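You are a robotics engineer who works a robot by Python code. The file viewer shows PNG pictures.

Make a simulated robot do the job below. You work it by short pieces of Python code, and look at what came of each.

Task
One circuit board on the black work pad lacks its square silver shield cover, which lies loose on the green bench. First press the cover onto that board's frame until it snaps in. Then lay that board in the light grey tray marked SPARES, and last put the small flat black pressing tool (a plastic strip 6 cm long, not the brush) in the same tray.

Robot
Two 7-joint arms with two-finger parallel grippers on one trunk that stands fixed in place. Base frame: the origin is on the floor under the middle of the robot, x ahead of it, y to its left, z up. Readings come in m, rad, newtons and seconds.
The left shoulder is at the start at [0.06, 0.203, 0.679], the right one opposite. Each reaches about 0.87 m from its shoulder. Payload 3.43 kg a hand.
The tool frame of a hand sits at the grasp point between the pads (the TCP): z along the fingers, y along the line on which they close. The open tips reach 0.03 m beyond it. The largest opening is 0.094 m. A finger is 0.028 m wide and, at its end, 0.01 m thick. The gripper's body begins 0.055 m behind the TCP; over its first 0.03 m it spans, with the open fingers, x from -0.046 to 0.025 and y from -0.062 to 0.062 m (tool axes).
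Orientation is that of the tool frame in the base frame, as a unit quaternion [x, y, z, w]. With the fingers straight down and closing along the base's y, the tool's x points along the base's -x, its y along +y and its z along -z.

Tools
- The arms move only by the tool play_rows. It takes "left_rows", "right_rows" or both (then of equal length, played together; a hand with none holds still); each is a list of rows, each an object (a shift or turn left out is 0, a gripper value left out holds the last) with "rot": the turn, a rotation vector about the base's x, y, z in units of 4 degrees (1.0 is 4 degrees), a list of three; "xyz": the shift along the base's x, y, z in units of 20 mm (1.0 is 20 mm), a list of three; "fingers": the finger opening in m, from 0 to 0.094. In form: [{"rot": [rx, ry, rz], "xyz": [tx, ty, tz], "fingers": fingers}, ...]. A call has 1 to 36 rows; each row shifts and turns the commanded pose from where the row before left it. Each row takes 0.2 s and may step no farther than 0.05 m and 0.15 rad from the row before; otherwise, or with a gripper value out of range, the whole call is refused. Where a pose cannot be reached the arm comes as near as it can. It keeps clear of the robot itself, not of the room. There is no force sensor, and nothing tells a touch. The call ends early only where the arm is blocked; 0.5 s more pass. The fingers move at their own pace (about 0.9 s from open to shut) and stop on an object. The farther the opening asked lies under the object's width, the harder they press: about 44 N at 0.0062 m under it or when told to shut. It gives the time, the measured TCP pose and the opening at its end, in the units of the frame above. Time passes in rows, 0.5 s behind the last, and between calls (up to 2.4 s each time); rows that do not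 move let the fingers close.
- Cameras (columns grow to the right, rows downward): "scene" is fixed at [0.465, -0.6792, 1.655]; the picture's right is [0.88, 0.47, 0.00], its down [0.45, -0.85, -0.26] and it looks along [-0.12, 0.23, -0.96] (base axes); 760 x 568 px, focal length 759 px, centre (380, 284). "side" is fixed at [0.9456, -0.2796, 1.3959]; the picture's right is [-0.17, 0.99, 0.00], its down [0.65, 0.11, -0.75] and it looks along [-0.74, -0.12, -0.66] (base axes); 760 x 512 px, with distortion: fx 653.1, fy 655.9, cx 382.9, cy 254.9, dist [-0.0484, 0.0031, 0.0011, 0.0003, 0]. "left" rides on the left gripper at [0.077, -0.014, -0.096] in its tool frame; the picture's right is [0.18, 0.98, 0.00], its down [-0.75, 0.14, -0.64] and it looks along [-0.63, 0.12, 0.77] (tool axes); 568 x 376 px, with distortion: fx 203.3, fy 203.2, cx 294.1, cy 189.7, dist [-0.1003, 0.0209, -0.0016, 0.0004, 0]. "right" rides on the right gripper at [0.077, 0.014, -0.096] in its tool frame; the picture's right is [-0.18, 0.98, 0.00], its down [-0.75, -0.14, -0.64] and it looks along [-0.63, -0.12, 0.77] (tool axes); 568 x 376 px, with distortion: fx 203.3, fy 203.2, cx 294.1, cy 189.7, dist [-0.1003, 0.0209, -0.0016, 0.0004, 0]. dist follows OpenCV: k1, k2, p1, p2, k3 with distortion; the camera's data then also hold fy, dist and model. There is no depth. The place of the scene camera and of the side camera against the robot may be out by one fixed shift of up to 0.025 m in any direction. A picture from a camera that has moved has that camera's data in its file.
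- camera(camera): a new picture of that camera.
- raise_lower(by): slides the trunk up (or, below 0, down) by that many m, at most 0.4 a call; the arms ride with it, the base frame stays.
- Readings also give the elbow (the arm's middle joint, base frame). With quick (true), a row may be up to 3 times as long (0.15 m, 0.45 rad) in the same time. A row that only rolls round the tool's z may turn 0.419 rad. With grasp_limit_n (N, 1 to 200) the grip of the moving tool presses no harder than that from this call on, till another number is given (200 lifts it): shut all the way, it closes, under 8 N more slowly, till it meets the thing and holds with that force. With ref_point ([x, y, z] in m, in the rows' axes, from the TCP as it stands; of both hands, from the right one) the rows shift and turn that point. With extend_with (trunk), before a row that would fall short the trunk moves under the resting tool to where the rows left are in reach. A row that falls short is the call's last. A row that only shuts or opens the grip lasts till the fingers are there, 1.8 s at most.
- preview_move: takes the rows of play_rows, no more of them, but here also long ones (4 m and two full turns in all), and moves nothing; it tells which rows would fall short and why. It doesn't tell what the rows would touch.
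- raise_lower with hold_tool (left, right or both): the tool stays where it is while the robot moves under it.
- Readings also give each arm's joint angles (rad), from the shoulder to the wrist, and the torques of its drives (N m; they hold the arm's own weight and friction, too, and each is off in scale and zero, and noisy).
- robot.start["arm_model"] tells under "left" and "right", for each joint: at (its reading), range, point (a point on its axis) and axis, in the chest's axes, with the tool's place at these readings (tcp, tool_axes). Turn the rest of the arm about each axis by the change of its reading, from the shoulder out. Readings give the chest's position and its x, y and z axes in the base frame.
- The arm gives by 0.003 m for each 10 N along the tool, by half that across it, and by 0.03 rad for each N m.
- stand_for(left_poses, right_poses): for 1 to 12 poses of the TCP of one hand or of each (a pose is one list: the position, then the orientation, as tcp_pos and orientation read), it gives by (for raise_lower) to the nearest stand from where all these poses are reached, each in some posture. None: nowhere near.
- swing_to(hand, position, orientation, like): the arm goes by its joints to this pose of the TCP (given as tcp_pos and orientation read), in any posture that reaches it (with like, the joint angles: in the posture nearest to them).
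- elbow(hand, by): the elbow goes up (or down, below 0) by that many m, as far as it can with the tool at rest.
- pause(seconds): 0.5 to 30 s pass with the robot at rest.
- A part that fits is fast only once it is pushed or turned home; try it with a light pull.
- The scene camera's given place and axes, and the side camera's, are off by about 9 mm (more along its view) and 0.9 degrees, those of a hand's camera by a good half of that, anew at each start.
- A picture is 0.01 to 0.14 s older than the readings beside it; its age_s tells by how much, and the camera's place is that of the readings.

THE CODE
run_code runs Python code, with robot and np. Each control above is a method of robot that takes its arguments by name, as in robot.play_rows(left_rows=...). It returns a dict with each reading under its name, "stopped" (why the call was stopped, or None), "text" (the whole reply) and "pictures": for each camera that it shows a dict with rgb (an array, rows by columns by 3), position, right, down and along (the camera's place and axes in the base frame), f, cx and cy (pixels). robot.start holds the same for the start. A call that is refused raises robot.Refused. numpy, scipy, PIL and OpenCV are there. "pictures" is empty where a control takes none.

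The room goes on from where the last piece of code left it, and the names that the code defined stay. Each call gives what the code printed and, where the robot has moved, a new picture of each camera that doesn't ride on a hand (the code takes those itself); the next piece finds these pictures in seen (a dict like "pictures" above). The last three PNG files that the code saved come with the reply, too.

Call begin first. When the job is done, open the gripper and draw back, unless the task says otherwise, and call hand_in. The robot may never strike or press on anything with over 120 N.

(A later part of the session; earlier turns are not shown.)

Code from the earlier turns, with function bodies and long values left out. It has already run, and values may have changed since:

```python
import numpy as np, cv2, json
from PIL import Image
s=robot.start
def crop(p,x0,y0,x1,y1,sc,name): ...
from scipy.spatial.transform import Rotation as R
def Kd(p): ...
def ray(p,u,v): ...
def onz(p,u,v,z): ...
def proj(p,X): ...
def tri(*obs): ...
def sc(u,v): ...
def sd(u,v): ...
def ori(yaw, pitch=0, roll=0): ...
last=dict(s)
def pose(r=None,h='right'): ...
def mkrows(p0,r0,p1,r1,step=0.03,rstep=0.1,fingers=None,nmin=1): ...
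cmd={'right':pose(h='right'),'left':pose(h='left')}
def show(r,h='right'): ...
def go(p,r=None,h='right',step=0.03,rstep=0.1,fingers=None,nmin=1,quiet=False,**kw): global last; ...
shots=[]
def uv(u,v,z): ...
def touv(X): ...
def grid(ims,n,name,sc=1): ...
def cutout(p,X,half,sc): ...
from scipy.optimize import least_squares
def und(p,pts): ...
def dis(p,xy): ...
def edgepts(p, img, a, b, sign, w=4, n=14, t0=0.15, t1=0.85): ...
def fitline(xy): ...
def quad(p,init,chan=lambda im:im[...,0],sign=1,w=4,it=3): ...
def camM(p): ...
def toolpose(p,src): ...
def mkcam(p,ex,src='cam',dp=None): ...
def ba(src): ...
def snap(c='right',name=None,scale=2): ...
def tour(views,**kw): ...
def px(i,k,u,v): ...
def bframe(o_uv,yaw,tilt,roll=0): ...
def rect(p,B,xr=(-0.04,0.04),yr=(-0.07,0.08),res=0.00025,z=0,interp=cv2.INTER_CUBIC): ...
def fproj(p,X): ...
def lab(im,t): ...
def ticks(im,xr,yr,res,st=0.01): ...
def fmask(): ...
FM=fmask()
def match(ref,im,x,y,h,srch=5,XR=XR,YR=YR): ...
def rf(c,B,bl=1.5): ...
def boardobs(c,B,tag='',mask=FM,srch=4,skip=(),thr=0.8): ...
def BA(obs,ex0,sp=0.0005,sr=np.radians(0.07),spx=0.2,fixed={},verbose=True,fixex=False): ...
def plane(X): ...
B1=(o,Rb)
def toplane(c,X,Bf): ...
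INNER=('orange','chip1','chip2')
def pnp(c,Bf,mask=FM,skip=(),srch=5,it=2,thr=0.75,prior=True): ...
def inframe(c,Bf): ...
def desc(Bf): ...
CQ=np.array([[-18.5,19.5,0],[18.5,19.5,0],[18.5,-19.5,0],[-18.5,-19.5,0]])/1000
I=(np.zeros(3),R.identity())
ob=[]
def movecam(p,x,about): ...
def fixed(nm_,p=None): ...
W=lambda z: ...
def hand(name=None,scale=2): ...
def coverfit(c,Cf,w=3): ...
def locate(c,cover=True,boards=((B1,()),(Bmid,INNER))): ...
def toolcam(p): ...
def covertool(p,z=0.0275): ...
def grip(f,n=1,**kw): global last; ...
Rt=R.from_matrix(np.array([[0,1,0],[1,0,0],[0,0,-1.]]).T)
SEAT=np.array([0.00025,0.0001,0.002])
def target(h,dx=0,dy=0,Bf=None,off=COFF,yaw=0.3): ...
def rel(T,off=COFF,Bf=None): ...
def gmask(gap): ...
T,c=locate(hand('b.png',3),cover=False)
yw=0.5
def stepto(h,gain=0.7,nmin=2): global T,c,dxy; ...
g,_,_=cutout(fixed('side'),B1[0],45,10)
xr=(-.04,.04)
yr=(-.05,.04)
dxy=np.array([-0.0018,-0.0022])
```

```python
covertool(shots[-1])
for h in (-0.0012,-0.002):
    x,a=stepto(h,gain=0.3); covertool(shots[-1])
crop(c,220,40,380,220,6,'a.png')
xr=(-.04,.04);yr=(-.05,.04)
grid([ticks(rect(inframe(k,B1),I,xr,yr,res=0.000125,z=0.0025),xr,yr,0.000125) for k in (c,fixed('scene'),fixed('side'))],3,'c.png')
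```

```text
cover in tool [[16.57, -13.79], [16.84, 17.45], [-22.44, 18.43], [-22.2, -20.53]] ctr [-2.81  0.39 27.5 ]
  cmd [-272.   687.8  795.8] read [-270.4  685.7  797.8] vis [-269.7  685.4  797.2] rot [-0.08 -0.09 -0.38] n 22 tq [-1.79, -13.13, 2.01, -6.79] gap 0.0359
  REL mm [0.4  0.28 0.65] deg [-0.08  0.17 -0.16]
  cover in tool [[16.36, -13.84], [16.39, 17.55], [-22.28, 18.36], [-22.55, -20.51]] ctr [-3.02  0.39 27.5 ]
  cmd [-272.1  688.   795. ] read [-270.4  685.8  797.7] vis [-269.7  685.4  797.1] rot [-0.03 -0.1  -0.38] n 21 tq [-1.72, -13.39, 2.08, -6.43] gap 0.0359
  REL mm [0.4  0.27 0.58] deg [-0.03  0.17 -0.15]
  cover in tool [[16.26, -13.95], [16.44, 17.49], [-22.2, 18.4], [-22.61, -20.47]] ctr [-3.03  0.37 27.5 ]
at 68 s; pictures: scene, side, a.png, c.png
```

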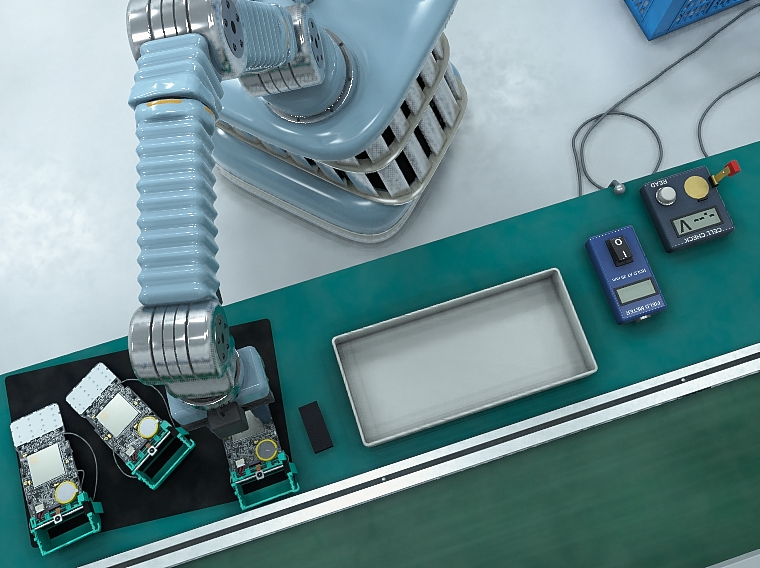

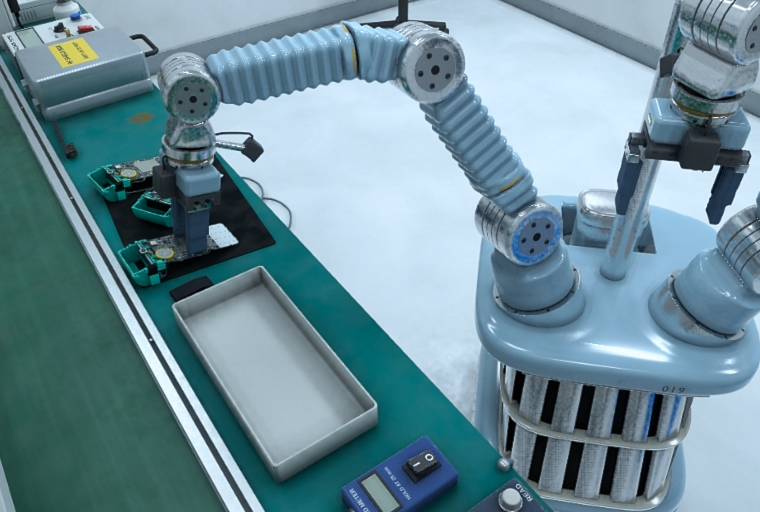

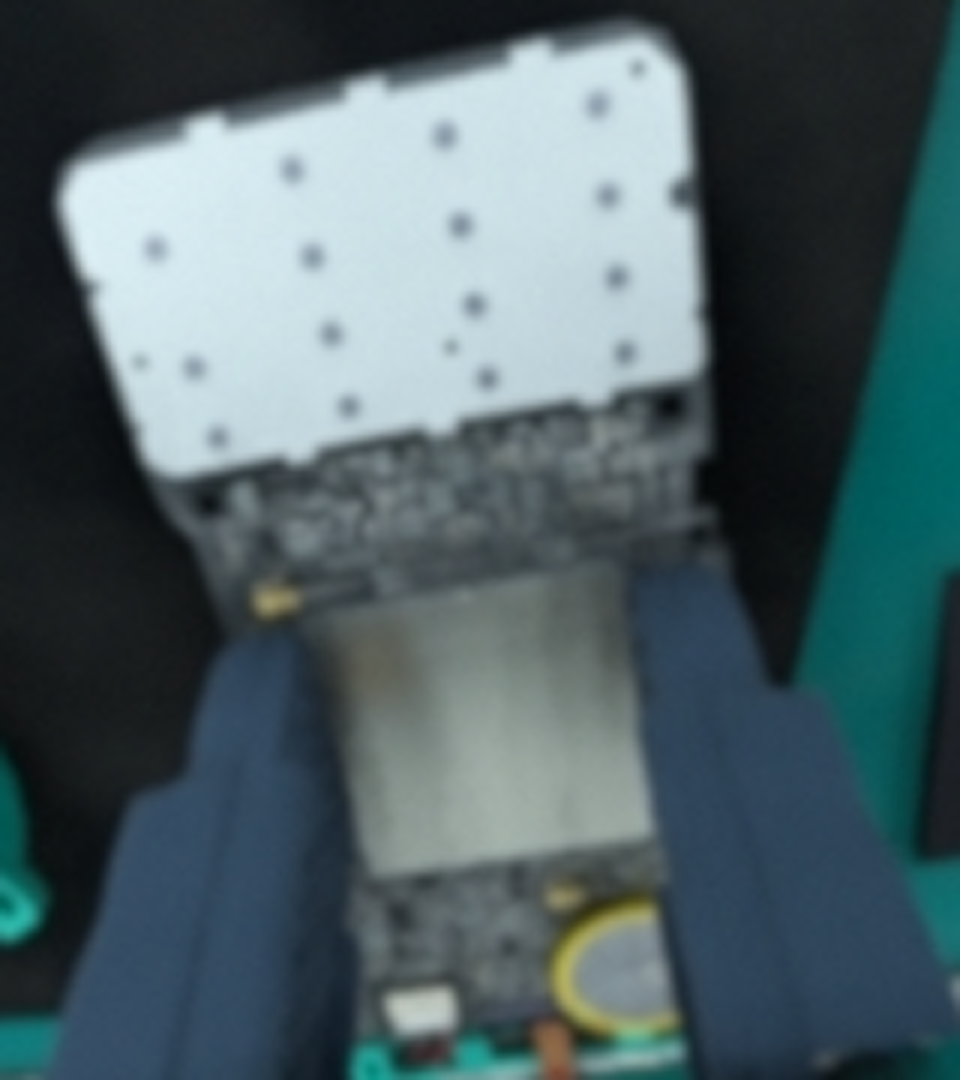

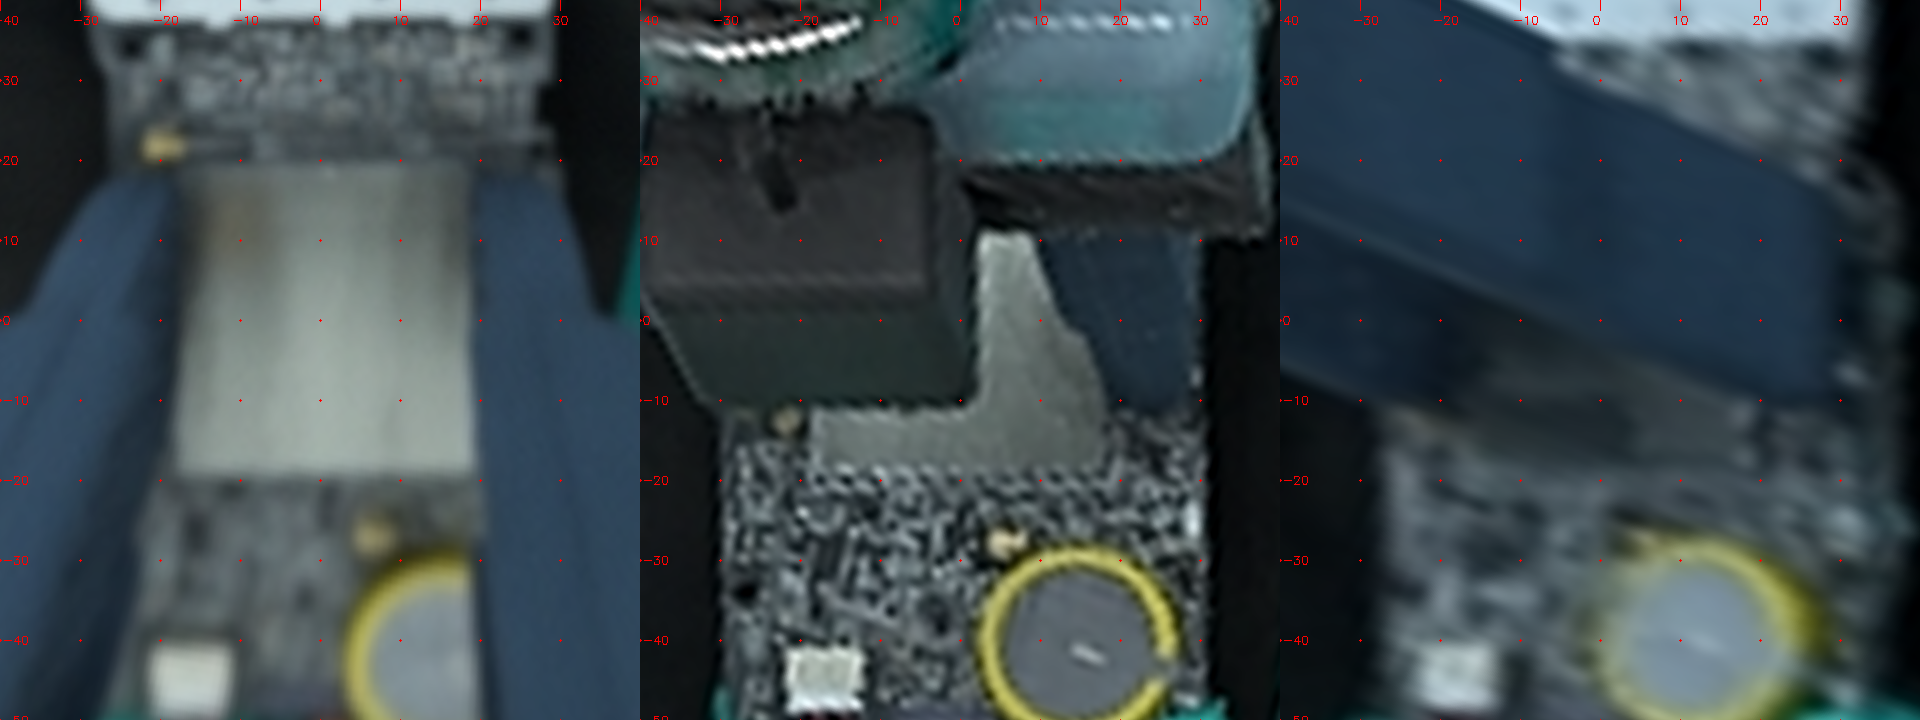

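```python
x,a=stepto(-0.001,gain=0)
grip(0.042,4)
c=hand(); T,c=locate(c,cover=False); rel(T)
go(*target(0.012,*dxy,yaw=yw),nmin=4)
holding=False
go(*target(0.04,*dxy,yaw=yw),nmin=4,fingers=0.08)
def inspect(c,Bf,mask=None,show_=True,z=0.002):
    Bn,n,e=pnp(c,Bf,mask=mask,skip=INNER,srch=3); cb=inframe(c,Bn)
    q=quad(cb,fproj(cb,CQ+SEAT),chan=lambda im:im.mean(2),w=2.5)
    X=np.array([onz(cb,*a,z)[:2]*1000 for a in q])
    print(c.get('cam',''),desc(Bn),n,round(e,2),'corners',X.round(1).tolist(),'ctr',X.mean(0).round(2),'cam',(cb['position']*1000).round())
    return Bn,cb,q
c=hand(); Bn,cb,q=inspect(c,B1,gmask(0.08))
xr=(-.04,.04);yr=(-.05,.04)
grid([ticks(rect(k,I,xr,yr,res=0.000125,z=0.002),xr,yr,0.000125) for k in (cb,inframe(fixed('scene'),Bn),inframe(fixed('side'),Bn))],3,'c.png')
```

```text
cmd [-272.2  687.9  796. ] read [-270.3  685.9  797.7] vis [-269.8  685.5  797. ] rot [-0.01 -0.1  -0.39] n 22 tq [-1.58, -13.47, 1.98, -6.41] gap 0.0359
  REL mm [0.37 0.25 0.47] deg [-0.01  0.17 -0.16]
t 70.3 pos [ 0.2937 -0.6762  0.7973] err_mm [-0.2  2.7  1.3] rerr [-0.04  0.04  0.03] gap 0.042 stop None tq [-1.2, -15.11, 1.73, -6.87, 0.06, -0.19, -0.02]
  cmd [-272.2  687.9  796. ] read [-270.5  685.6  797.6] vis [-269.9  685.6  797. ] rot [ 0.02 -0.07  0.01] n 23 tq [-1.2, -15.11, 1.73, -6.87] gap 0.042
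  REL mm [0.28 0.12 0.47] deg [0.02 0.07 0.22]
t 71.5 pos [ 0.2914 -0.6747  0.809 ] err_mm [-0.6  2.4  0.3] rerr [-0.04  0.04  0.03] gap 0.042 stop None tq [-1.51, -15.48, 1.94, -7.21, 0.08, -0.12, 0.0]
t 72.7 pos [ 0.2875 -0.6712  0.8363] err_mm [-0.3  2.   0.2] rerr [-0.46 -0.04  0.12] gap 0.0799 stop None tq [-0.92, -14.19, 1.5, -6.94, 0.15, -0.14, -0.03]
right [-271.27  695.35  769.2     1.94  -11.65   -0.53] 28 0.09 corners [[-18.8, 19.4], [18.9, 19.2], [20.0, -19.7], [-18.1, -20.0]] ctr [ 0.49 -0.26] cam [ 12.  79. 165.]
at 73 s; pictures: scene, side, c.png
```

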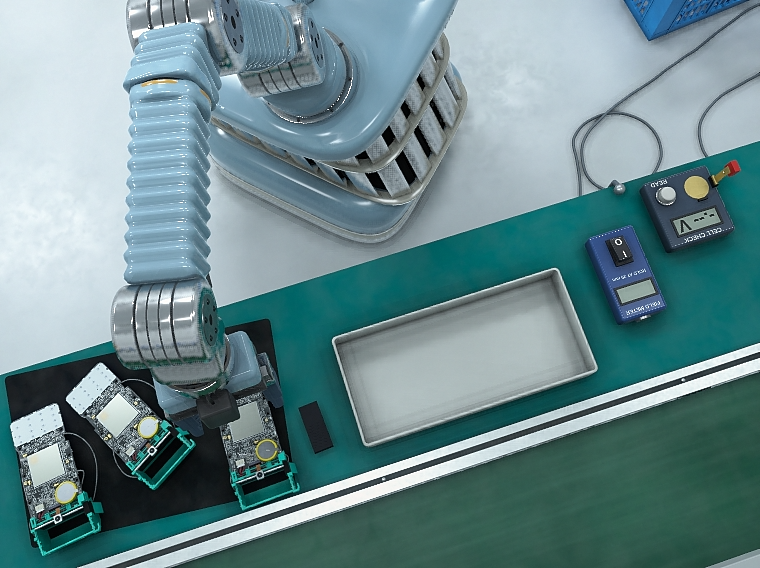

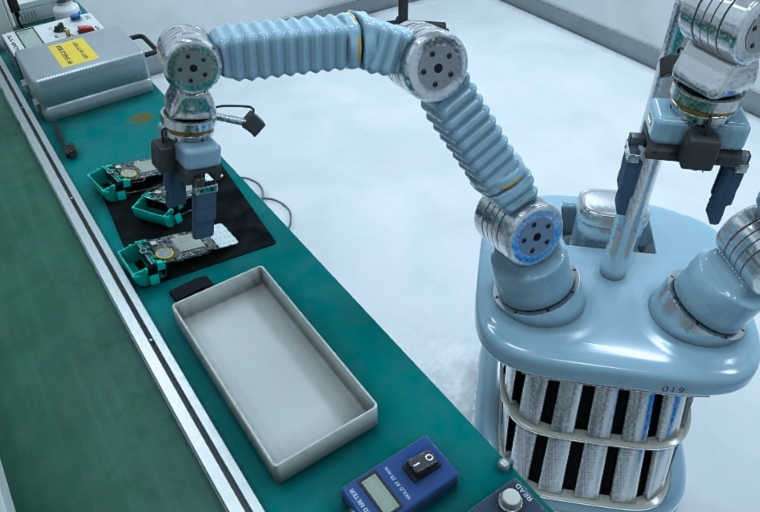

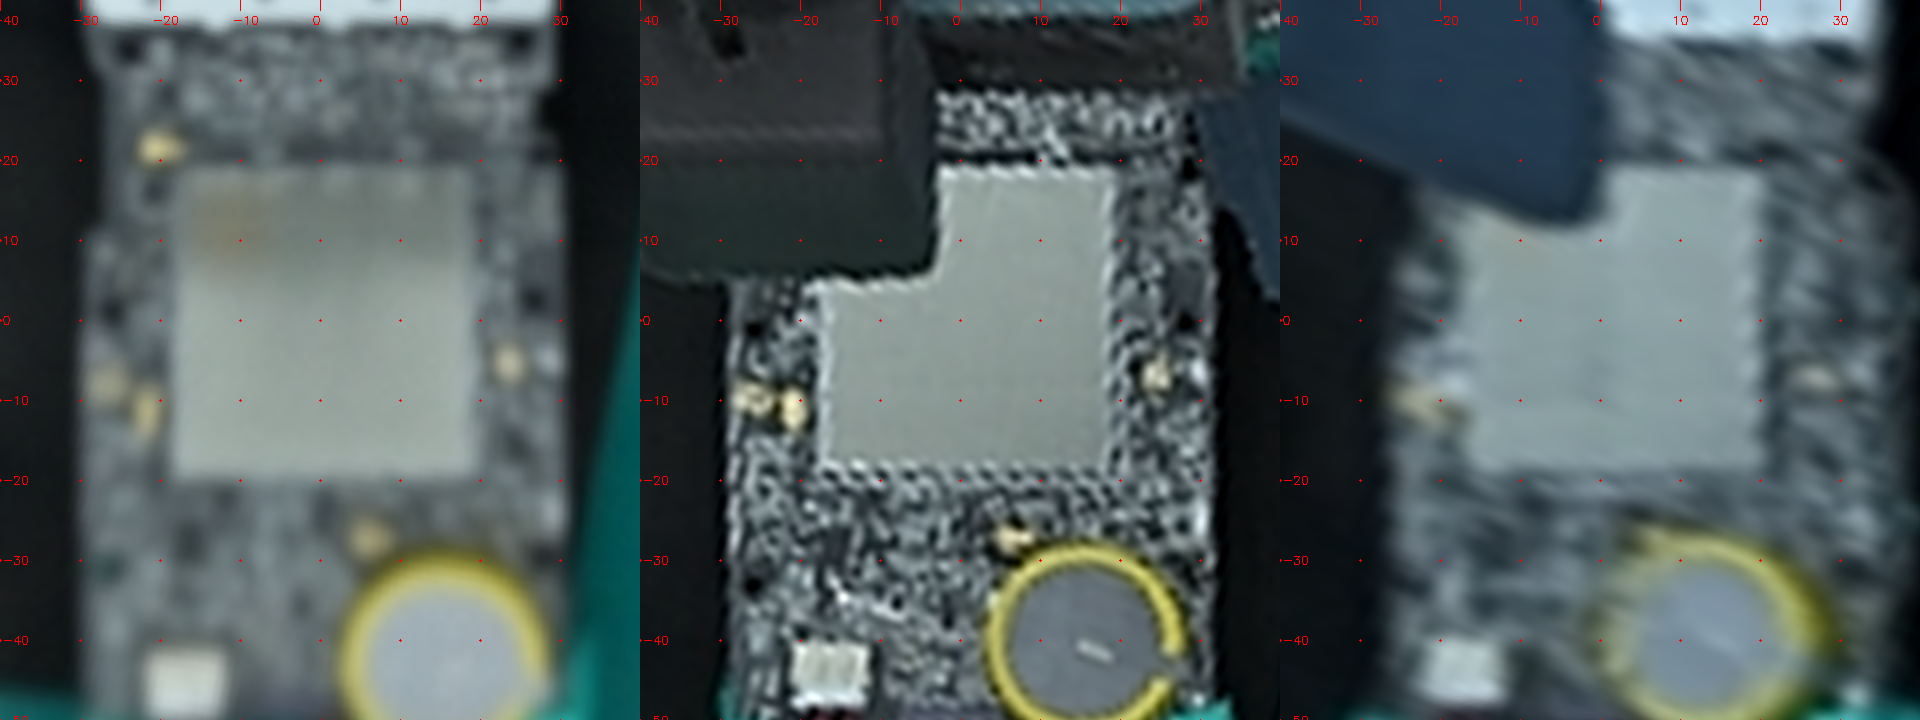

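```python
VIEWS=[(uv(-0.27,0.685,0.845),ori(-45,-12)),
       (uv(-0.29,0.68,0.845),ori(-135,0,5)),
       (uv(-0.27,0.68,0.845),ori(-45,-3)),
       (uv(-0.24,0.675,0.845),ori(45,-5)),
       (uv(-0.26,0.66,0.845),ori(120))]
def survey(Bf,views=VIEWS,name='a.png'):
    ob=[];vis=[];Bs=[]
    for p_,r_ in views:
        pr=robot.preview_move(right_rows=mkrows(*cmd['right'],p_,r_,rstep=0.14))['text']
        if 'every row' not in pr: print(pr); continue
        go(p_,r_,rstep=0.14,quiet=True,fingers=0.094); c=hand()
        Bn,cb,q=inspect(c,Bf,FM); ob.append((cb,q)); Bs.append(Bn)
    for k in ('scene','side'):
        try:
            c=fixed(k); Bn,cb,q=inspect(c,Bf); ob.append((cb,q))
        except Exception as e: print(k,e)
    xr=(-.03,.03)
    grid([ticks(rect(cb,I,xr,xr,res=0.000125,z=0.002),xr,xr,0.000125) for cb,q in ob],4,name)
    return ob,Bs
def coverpose(ob):
    def f(x):
        X=x[:3]+R.from_rotvec(x[3:6]).apply(CQ*[x[6],x[7],1])
        return np.concatenate([(fproj(cb,X)-q).ravel() for cb,q in ob])
    so=least_squares(f,np.r_[SEAT,0,0,0,1,1],loss='soft_l1',f_scale=0.2,x_scale=0.001)
    print('cover ctr',(so.x[:3]*1000).round(2),'rot',np.degrees(so.x[3:6]).round(2),'size',(so.x[6:]*[37,39]).round(2),'res',np.median(np.abs(so.fun)).round(2))
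obref=ob
coverpose(obref[1:])
go(uv(-0.27,0.68,0.845),quiet=True)
ob1,Bs=survey(B1); coverpose(ob1[:5])
```

```text
cover ctr [0.21 0.2  1.93] rot [-0.52  0.21  0.48] size [36.22 38.92] res 0.19
right [-270.22  695.43  768.34    1.8   -11.39   -0.48] 26 0.08 corners [[-19.0, 19.5], [19.4, 19.0], [19.5, -19.5], [-18.0, -20.1]] ctr [ 0.47 -0.28] cam [ 17.  74. 174.]
right [-270.79  694.79  769.      2.04  -12.55    0.33] 22 0.1 corners [[-18.8, 19.5], [17.4, 18.9], [21.9, -20.6], [-17.4, -19.3]] ctr [ 0.79 -0.38] cam [ 59. -40. 167.]
right [-270.85  694.64  769.15    1.92  -11.65   -0.87] 26 0.08 corners [[-20.1, 20.0], [18.9, 19.2], [20.5, -19.2], [-17.3, -19.6]] ctr [0.48 0.09] cam [ 19.  64. 185.]
right [-270.68  695.15  768.77    1.85  -12.03   -0.28] 29 0.08 corners [[-21.1, 19.5], [19.1, 19.3], [19.5, -19.7], [-18.3, -20.7]] ctr [-0.22 -0.39] cam [-50.  -3. 170.]
right [-271.31  695.14  769.94    1.65  -12.35   -0.75] 24 0.12 corners [[-17.3, 19.3], [18.8, 19.0], [20.0, -20.7], [-18.2, -18.5]] ctr [ 0.83 -0.2 ] cam [-17. -69. 163.]
 [-270.16  696.06  773.33    1.98  -11.14    0.57] 6 0.08 corners [[-18.7, 19.1], [17.8, 19.5], [21.0, -19.5], [-18.1, -20.7]] ctr [ 0.47 -0.42] cam [ 115. -292.  835.]
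 [-271.18  695.05  767.99    3.04  -12.76    0.  ] 10 0.06 corners [[-17.7, 19.9], [17.7, 18.9], [18.3, -19.2], [-28.9, -18.4]] ctr [-2.66  0.31] cam [ 743. -344.  551.]
cover ctr [ 0.56 -0.47  1.45] rot [1.03 0.85 0.66] size [37.94 39.41] res 0.46
at 85 s; pictures: scene, side, a.png
```

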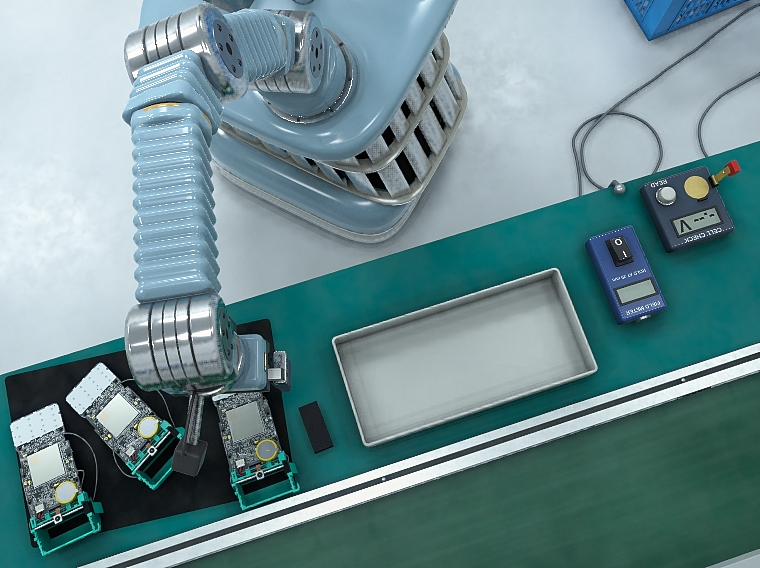

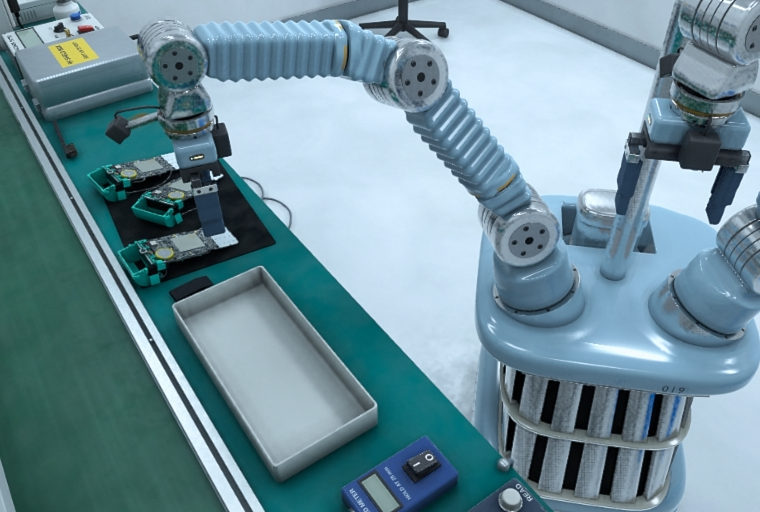

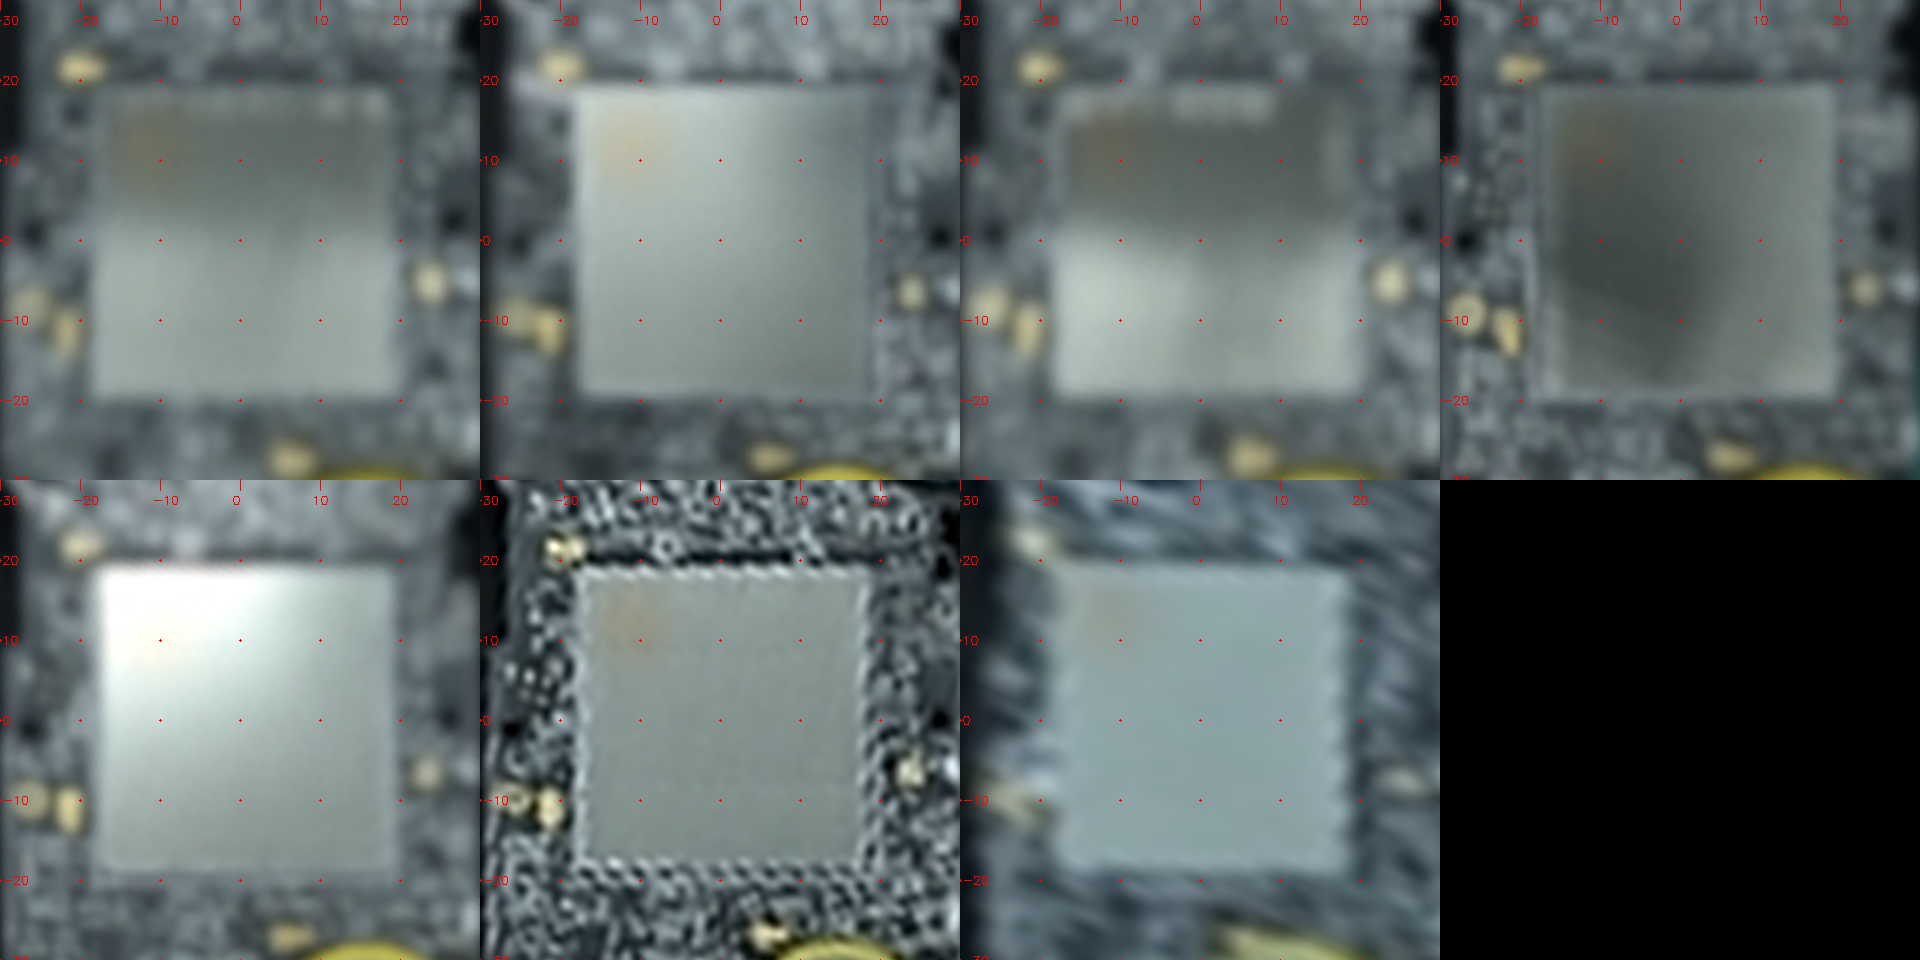

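```python
pre_side=[fixed('side') for _ in range(3)]; pre_scene=[fixed('scene') for _ in range(3)]
B1o=B1
B1=bframe((-0.2706,0.6950,0.76835),1.8,11.74,-0.1)
TIP=np.array([0,0,0.03])
go(uv(-0.27,0.678,0.845),target(0.04,off=TIP)[1],rstep=0.14)
grip(0.0,2,grasp_limit_n=20)
dxy=np.array([-0.0015,-0.0015]); yw=0.3
def press(h,gain=0.0,nmin=2):
    global dxy,T,c
    go(*target(h,*dxy,yaw=yw,off=TIP),nmin=nmin,quiet=True); T,c=locate(hand(),cover=False,boards=((B1,INNER),)); x,a=rel(T,TIP); dxy=dxy-gain*x[:2]; return x,a
for h in (0.015,0.006,0.003): press(h,0.6,4)
for h in (0.001,0,-0.001,-0.002): press(h,0.2)
crop(c,220,40,380,220,6,'a.png')
```

```text
t 89.9 pos [ 0.2894 -0.667   0.8449] err_mm [ 0.9  3.3 -0.1] rerr [-0.35 -0.09 -0.45] gap 0.0937 stop None tq [-1.48, -15.23, 1.83, -6.64, -0.04, -0.22, 0.05]
t 94.8 pos [ 0.2888 -0.6688  0.8454] err_mm [0.3 1.5 0.4] rerr [-0.14 -0.18 -0.43] gap 0.0002 stop None tq [-1.1, -15.25, 1.96, -6.71, 0.07, -0.19, 0.03]
  cmd [-272.2  686.9  814.6] read [-269.   684.9  815.7] vis [-269.1  684.7  816. ] rot [-0.17 -0.   -0.45] n 20 tq [-1.4, -15.31, 1.72, -7.33] gap 0.0002
  REL mm [ 1.62  0.13 16.73] deg [-0.17  0.1  -0.44]
  cmd [-273.1  688.8  805.9] read [-269.4  687.1  807. ] vis [-269.9  686.4  807.2] rot [-0.2   0.01 -0.41] n 19 tq [-1.03, -15.24, 1.66, -7.11] gap 0.0002
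  REL mm [0.79 0.26 7.75] deg [-0.2   0.08 -0.4 ]
  cmd [-273.5  689.6  802.9] read [-270.5  687.9  803.4] vis [-270.7  687.6  804.1] rot [-0.31 -0.04 -0.48] n 19 tq [-1.22, -16.24, 1.82, -6.79] gap 0.0002
  REL mm [-0.17 -0.27  4.48] deg [-0.31  0.15 -0.46]
  cmd [-273.4  689.8  801. ] read [-269.7  688.5  802.8] vis [-270.2  688.1  802.1] rot [-0.27 -0.09 -0.46] n 18 tq [-1.44, -15.37, 1.78, -6.66] gap 0.0002
  REL mm [ 0.31 -0.4   2.48] deg [-0.27  0.19 -0.43]
  cmd [-273.5  689.9  800. ] read [-270.9  687.4  801.9] vis [-271.3  687.   801.3] rot [-0.25 -0.01 -0.45] n 17 tq [-0.9, -15.99, 1.83, -6.78] gap 0.0002
  REL mm [-0.69  0.93  1.86] deg [-0.25  0.1  -0.43]
  cmd [-273.3  690.3  799. ] read [-270.4  687.9  799.9] vis [-270.9  687.3  800. ] rot [-0.27 -0.03 -0.47] n 17 tq [-0.85, -14.98, 1.81, -7.16] gap 0.0002
  REL mm [-0.29  0.83  0.58] deg [-0.27  0.13 -0.45]
  cmd [-273.3  690.7  798.1] read [-270.3  687.9  799.6] vis [-270.7  687.3  799.8] rot [-0.3  -0.09 -0.48] n 17 tq [-1.73, -14.96, 1.84, -6.43] gap 0.0002
  REL mm [-0.16  0.87  0.4 ] deg [-0.3   0.2  -0.45]
at 101 s; pictures: scene, side, a.png
```

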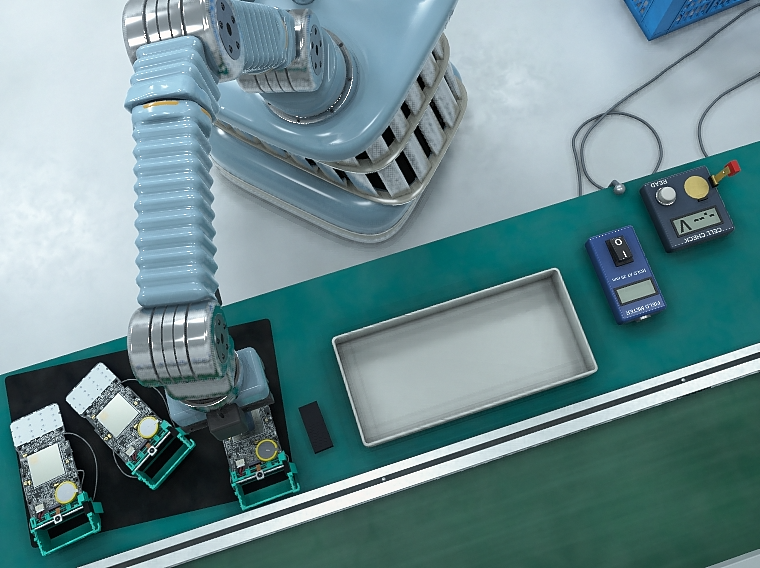

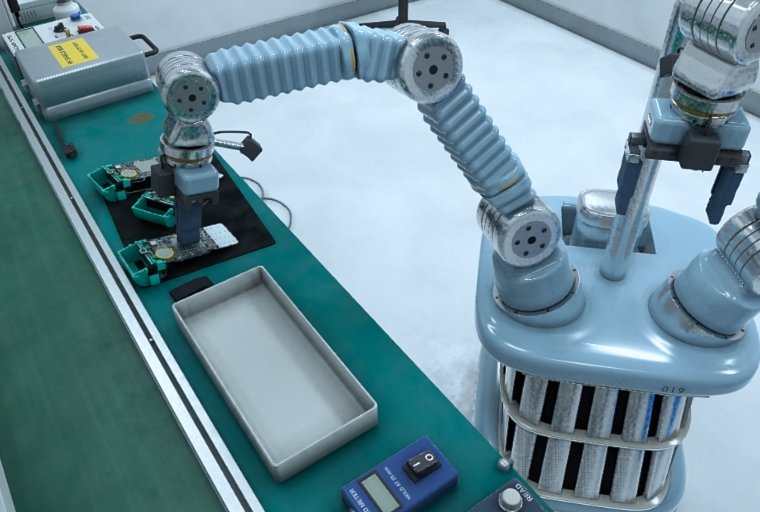

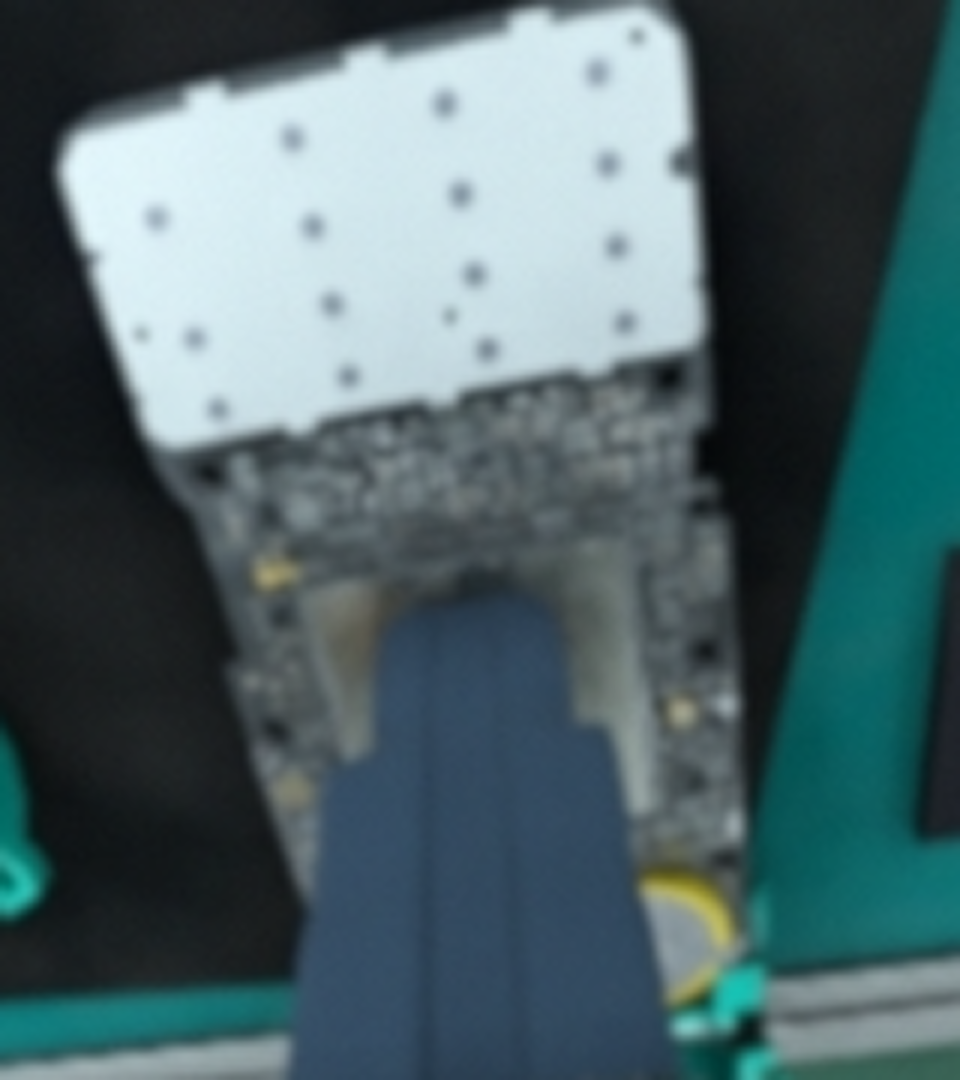

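```python
am=s['arm_model']['right']
def fk(rd):
    q=np.array(rd['right_joint angles'])-am['at']; Rm=R.identity(); t=np.zeros(3); pts=[];axs=[]
    for k in range(7):
        a=Rm.apply(am['axis'][k]); p0=Rm.apply(am['point'][k])+t; pts.append(p0);axs.append(a)
        r=R.from_rotvec(a/np.linalg.norm(a)*q[k]); t=r.apply(t-p0)+p0; Rm=r*Rm
    tcp=Rm.apply(am['tcp'])+t
    return np.array([np.cross(a,tcp-p0) for a,p0 in zip(axs,pts)])
tq0=np.mean([p['last']['right_joint torques'] for p in shots[-7:-2]],0)
def force():
    J=fk(last); F=np.linalg.lstsq(J[:6],-(np.array(last['right_joint torques'])-tq0)[:6],rcond=None)[0]
    print('  F(board frame)',B1[1].inv().apply(F).round(1)); return F
for h in (-0.003,-0.0045,-0.006,-0.0075,-0.009,-0.0105,-0.012):
    x,a=press(h,0); force()
    if np.abs(x[:2]).max()>0.003: break
crop(c,220,40,380,220,6,'a.png')
```

```text
cmd [-273.2  691.1  797.1] read [-270.3  688.4  799.7] vis [-270.7  687.7  799.8] rot [-0.17 -0.   -0.45] n 17 tq [-1.56, -14.03, 2.05, -6.66] gap 0.0002
  REL mm [-0.16  0.6   0.27] deg [-0.17  0.1  -0.44]
  F(board frame) [-0.3  1.9  2.6]
  cmd [-273.2  691.4  795.7] read [-271.2  688.1  800. ] vis [-270.7  687.8  799.8] rot [-0.32 -0.1  -0.47] n 17 tq [-1.11, -11.6, 1.66, -4.54] gap 0.0002
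  REL mm [-0.18  0.41  0.26] deg [-0.32  0.21 -0.44]
  F(board frame) [-0.3  1.1  7.6]
  cmd [-273.2  691.7  794.2] read [-270.8  688.3  799.8] vis [-270.7  687.8  799.7] rot [-0.32 -0.1  -0.47] n 17 tq [-1.35, -12.14, 1.85, -5.1] gap 0.0002
  REL mm [-0.18  0.41  0.18] deg [-0.32  0.2  -0.44]
  F(board frame) [-0.6  1.1  6.3]
  cmd [-273.2  692.   792.7] read [-270.2  688.4  799.6] vis [-270.6  687.5  799.7] rot [-0.53 -0.17 -0.46] n 17 tq [-0.7, -9.17, 1.22, -2.21] gap 0.0002
  REL mm [-0.14  0.64  0.19] deg [-0.53  0.27 -0.41]
  F(board frame) [-1.4 -3.2 12.1]
  cmd [-273.2  692.3  791.3] read [-270.1  688.3  799.5] vis [-270.6  687.3  799.7] rot [-0.53 -0.23 -0.49] n 17 tq [-1.92, -7.85, 2.17, -2.16] gap 0.0002
  REL mm [-0.12  0.81  0.23] deg [-0.52  0.34 -0.43]
  F(board frame) [-2.7  0.7 14.3]
  cmd [-273.1  692.6  789.8] read [-270.1  688.4  799.5] vis [-270.6  687.3  799.6] rot [-0.55 -0.23 -0.45] n 17 tq [-0.17, -6.38, 0.8, -1.43] gap 0.0002
  REL mm [-0.12  0.84  0.13] deg [-0.54  0.33 -0.39]
  F(board frame) [ 0.3  0.2 17.2]
  cmd [-273.1  692.9  788.3] read [-270.4  689.4  799.4] vis [-270.6  687.2  799.4] rot [-0.66 -0.2  -0.49] n 16 tq [0.0, -4.31, 0.61, -0.06] gap 0.0002
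  REL mm [-0.14  0.85  0.01] deg [-0.66  0.32 -0.43]
  F(board frame) [-0.1 -1.1 21. ]
at 106 s; pictures: scene, side, a.png
```

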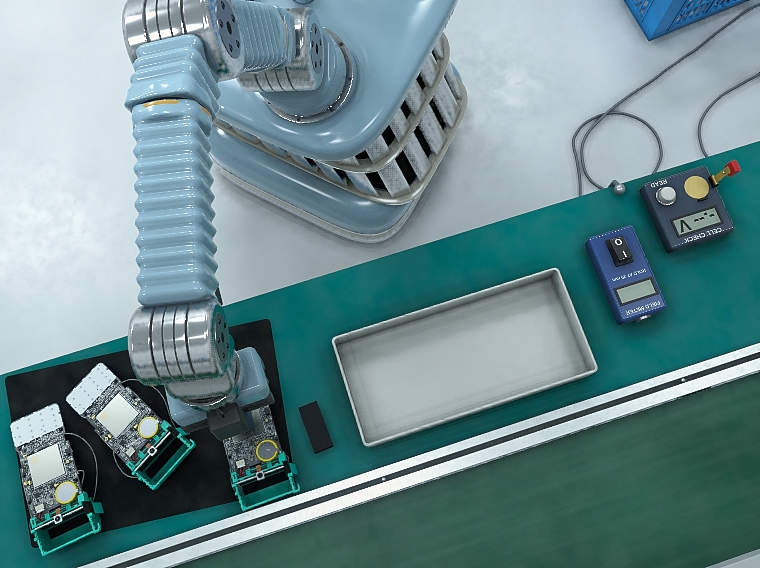

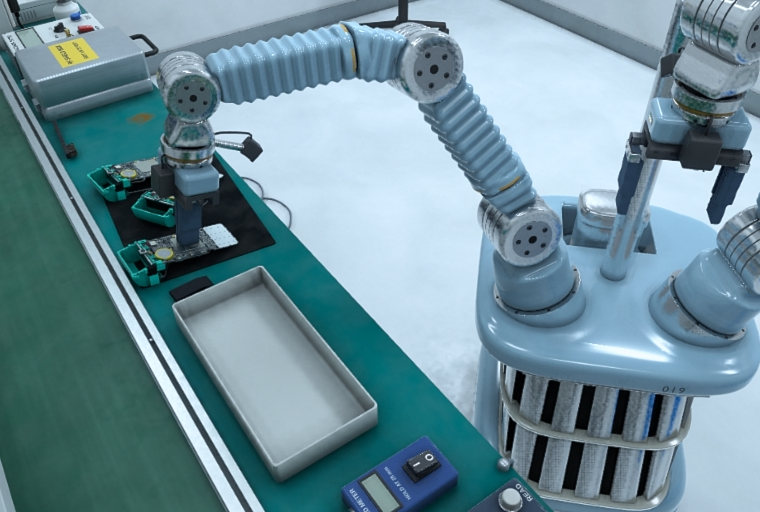

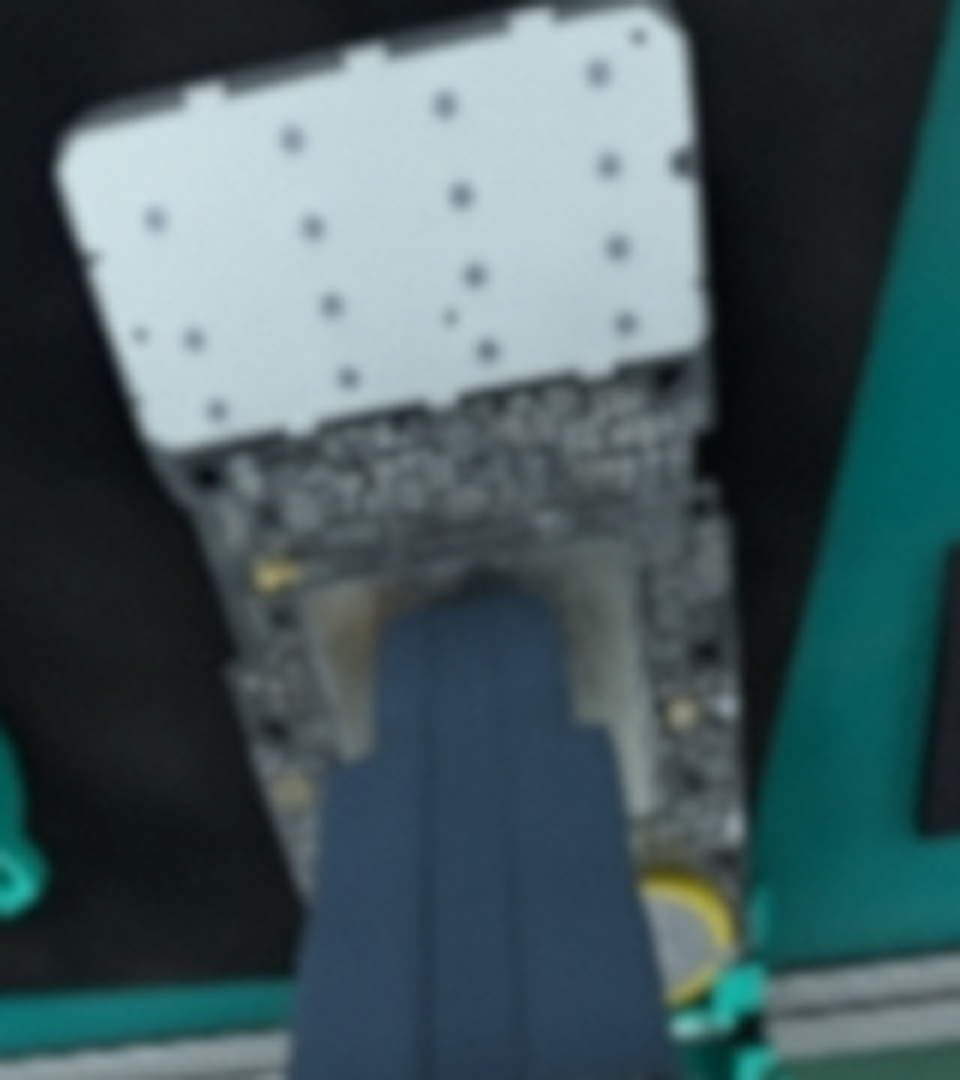

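```python
def press2(h,rx,ry,nmin=2,dx=0,dy=0):
    global T,c
    r=B1[1]*R.from_euler('xy',[rx,ry],degrees=True)*R.from_euler('z',0.3,degrees=True)*Rt
    p_=B1[0]+B1[1].apply(SEAT+[dxy[0]+dx,dxy[1]+dy,h])-r.apply(TIP)
    go(p_,r,nmin=nmin,quiet=True); T,c=locate(hand(),cover=False,boards=((B1,INNER),)); x,a=rel(T,TIP); force(); return x,a
for h,rx,ry in ((-0.012,0.6,-0.3),(-0.014,0.7,-0.35),(-0.016,0.8,-0.4),(-0.018,0.9,-0.45),(-0.020,1.0,-0.5)):
    x,a=press2(h,rx,ry)
    if np.abs(x[:2]).max()>0.003 or last['stopped']: break
crop(c,220,40,380,220,6,'a.png')
```

```text
cmd [-273.3  693.2  788.4] read [-270.4  688.9  799.1] vis [-270.7  687.5  799.5] rot [-0.7  -0.39 -0.31] n 17 tq [-1.45, -3.99, 1.73, -0.19] gap 0.0002
  REL mm [-0.16  0.89  0.03] deg [-0.08  0.17 -0.22]
  F(board frame) [-2.3  1.1 21.3]
  cmd [-273.3  693.7  786.4] read [-270.3  688.9  799.1] vis [-270.7  687.4  799.5] rot [-0.84 -0.5  -0.35] n 17 tq [-1.15, -3.26, 1.45, 0.79] gap 0.0002
  REL mm [-0.16  0.9   0.05] deg [-0.12  0.23 -0.23]
  F(board frame) [-2.7 -1.1 22.8]
  cmd [-273.3  694.1  784.5] read [-270.3  688.9  798.8] vis [-270.8  687.4  799.4] rot [-1.09 -0.49 -0.39] n 17 tq [-0.73, -0.07, 1.05, 2.69] gap 0.0002
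  REL mm [-0.22  0.9   0.  ] deg [-0.28  0.19 -0.27]
  F(board frame) [-2.2 -0.5 28.8]
  cmd [-273.3  694.6  782.5] read [-270.2  689.2  798.7] vis [-270.8  687.5  799.2] rot [-1.07 -0.49 -0.41] n 17 tq [-0.67, 2.56, 0.74, 3.86] gap 0.0002
  REL mm [-0.19  0.9  -0.23] deg [-0.15  0.14 -0.29]
  F(board frame) [-2.2 -0.6 33.4]
  cmd [-273.3  695.   780.6] read [-270.3  688.7  799. ] vis [-270.7  687.4  799.2] rot [-1.25 -0.56 -0.44] n 17 tq [-0.31, 4.45, 0.51, 4.5] gap 0.0002
  REL mm [-0.16  0.91 -0.21] deg [-0.24  0.18 -0.3 ]
  F(board frame) [-1.5  0.6 36.7]
at 108 s; pictures: scene, side, a.png
```

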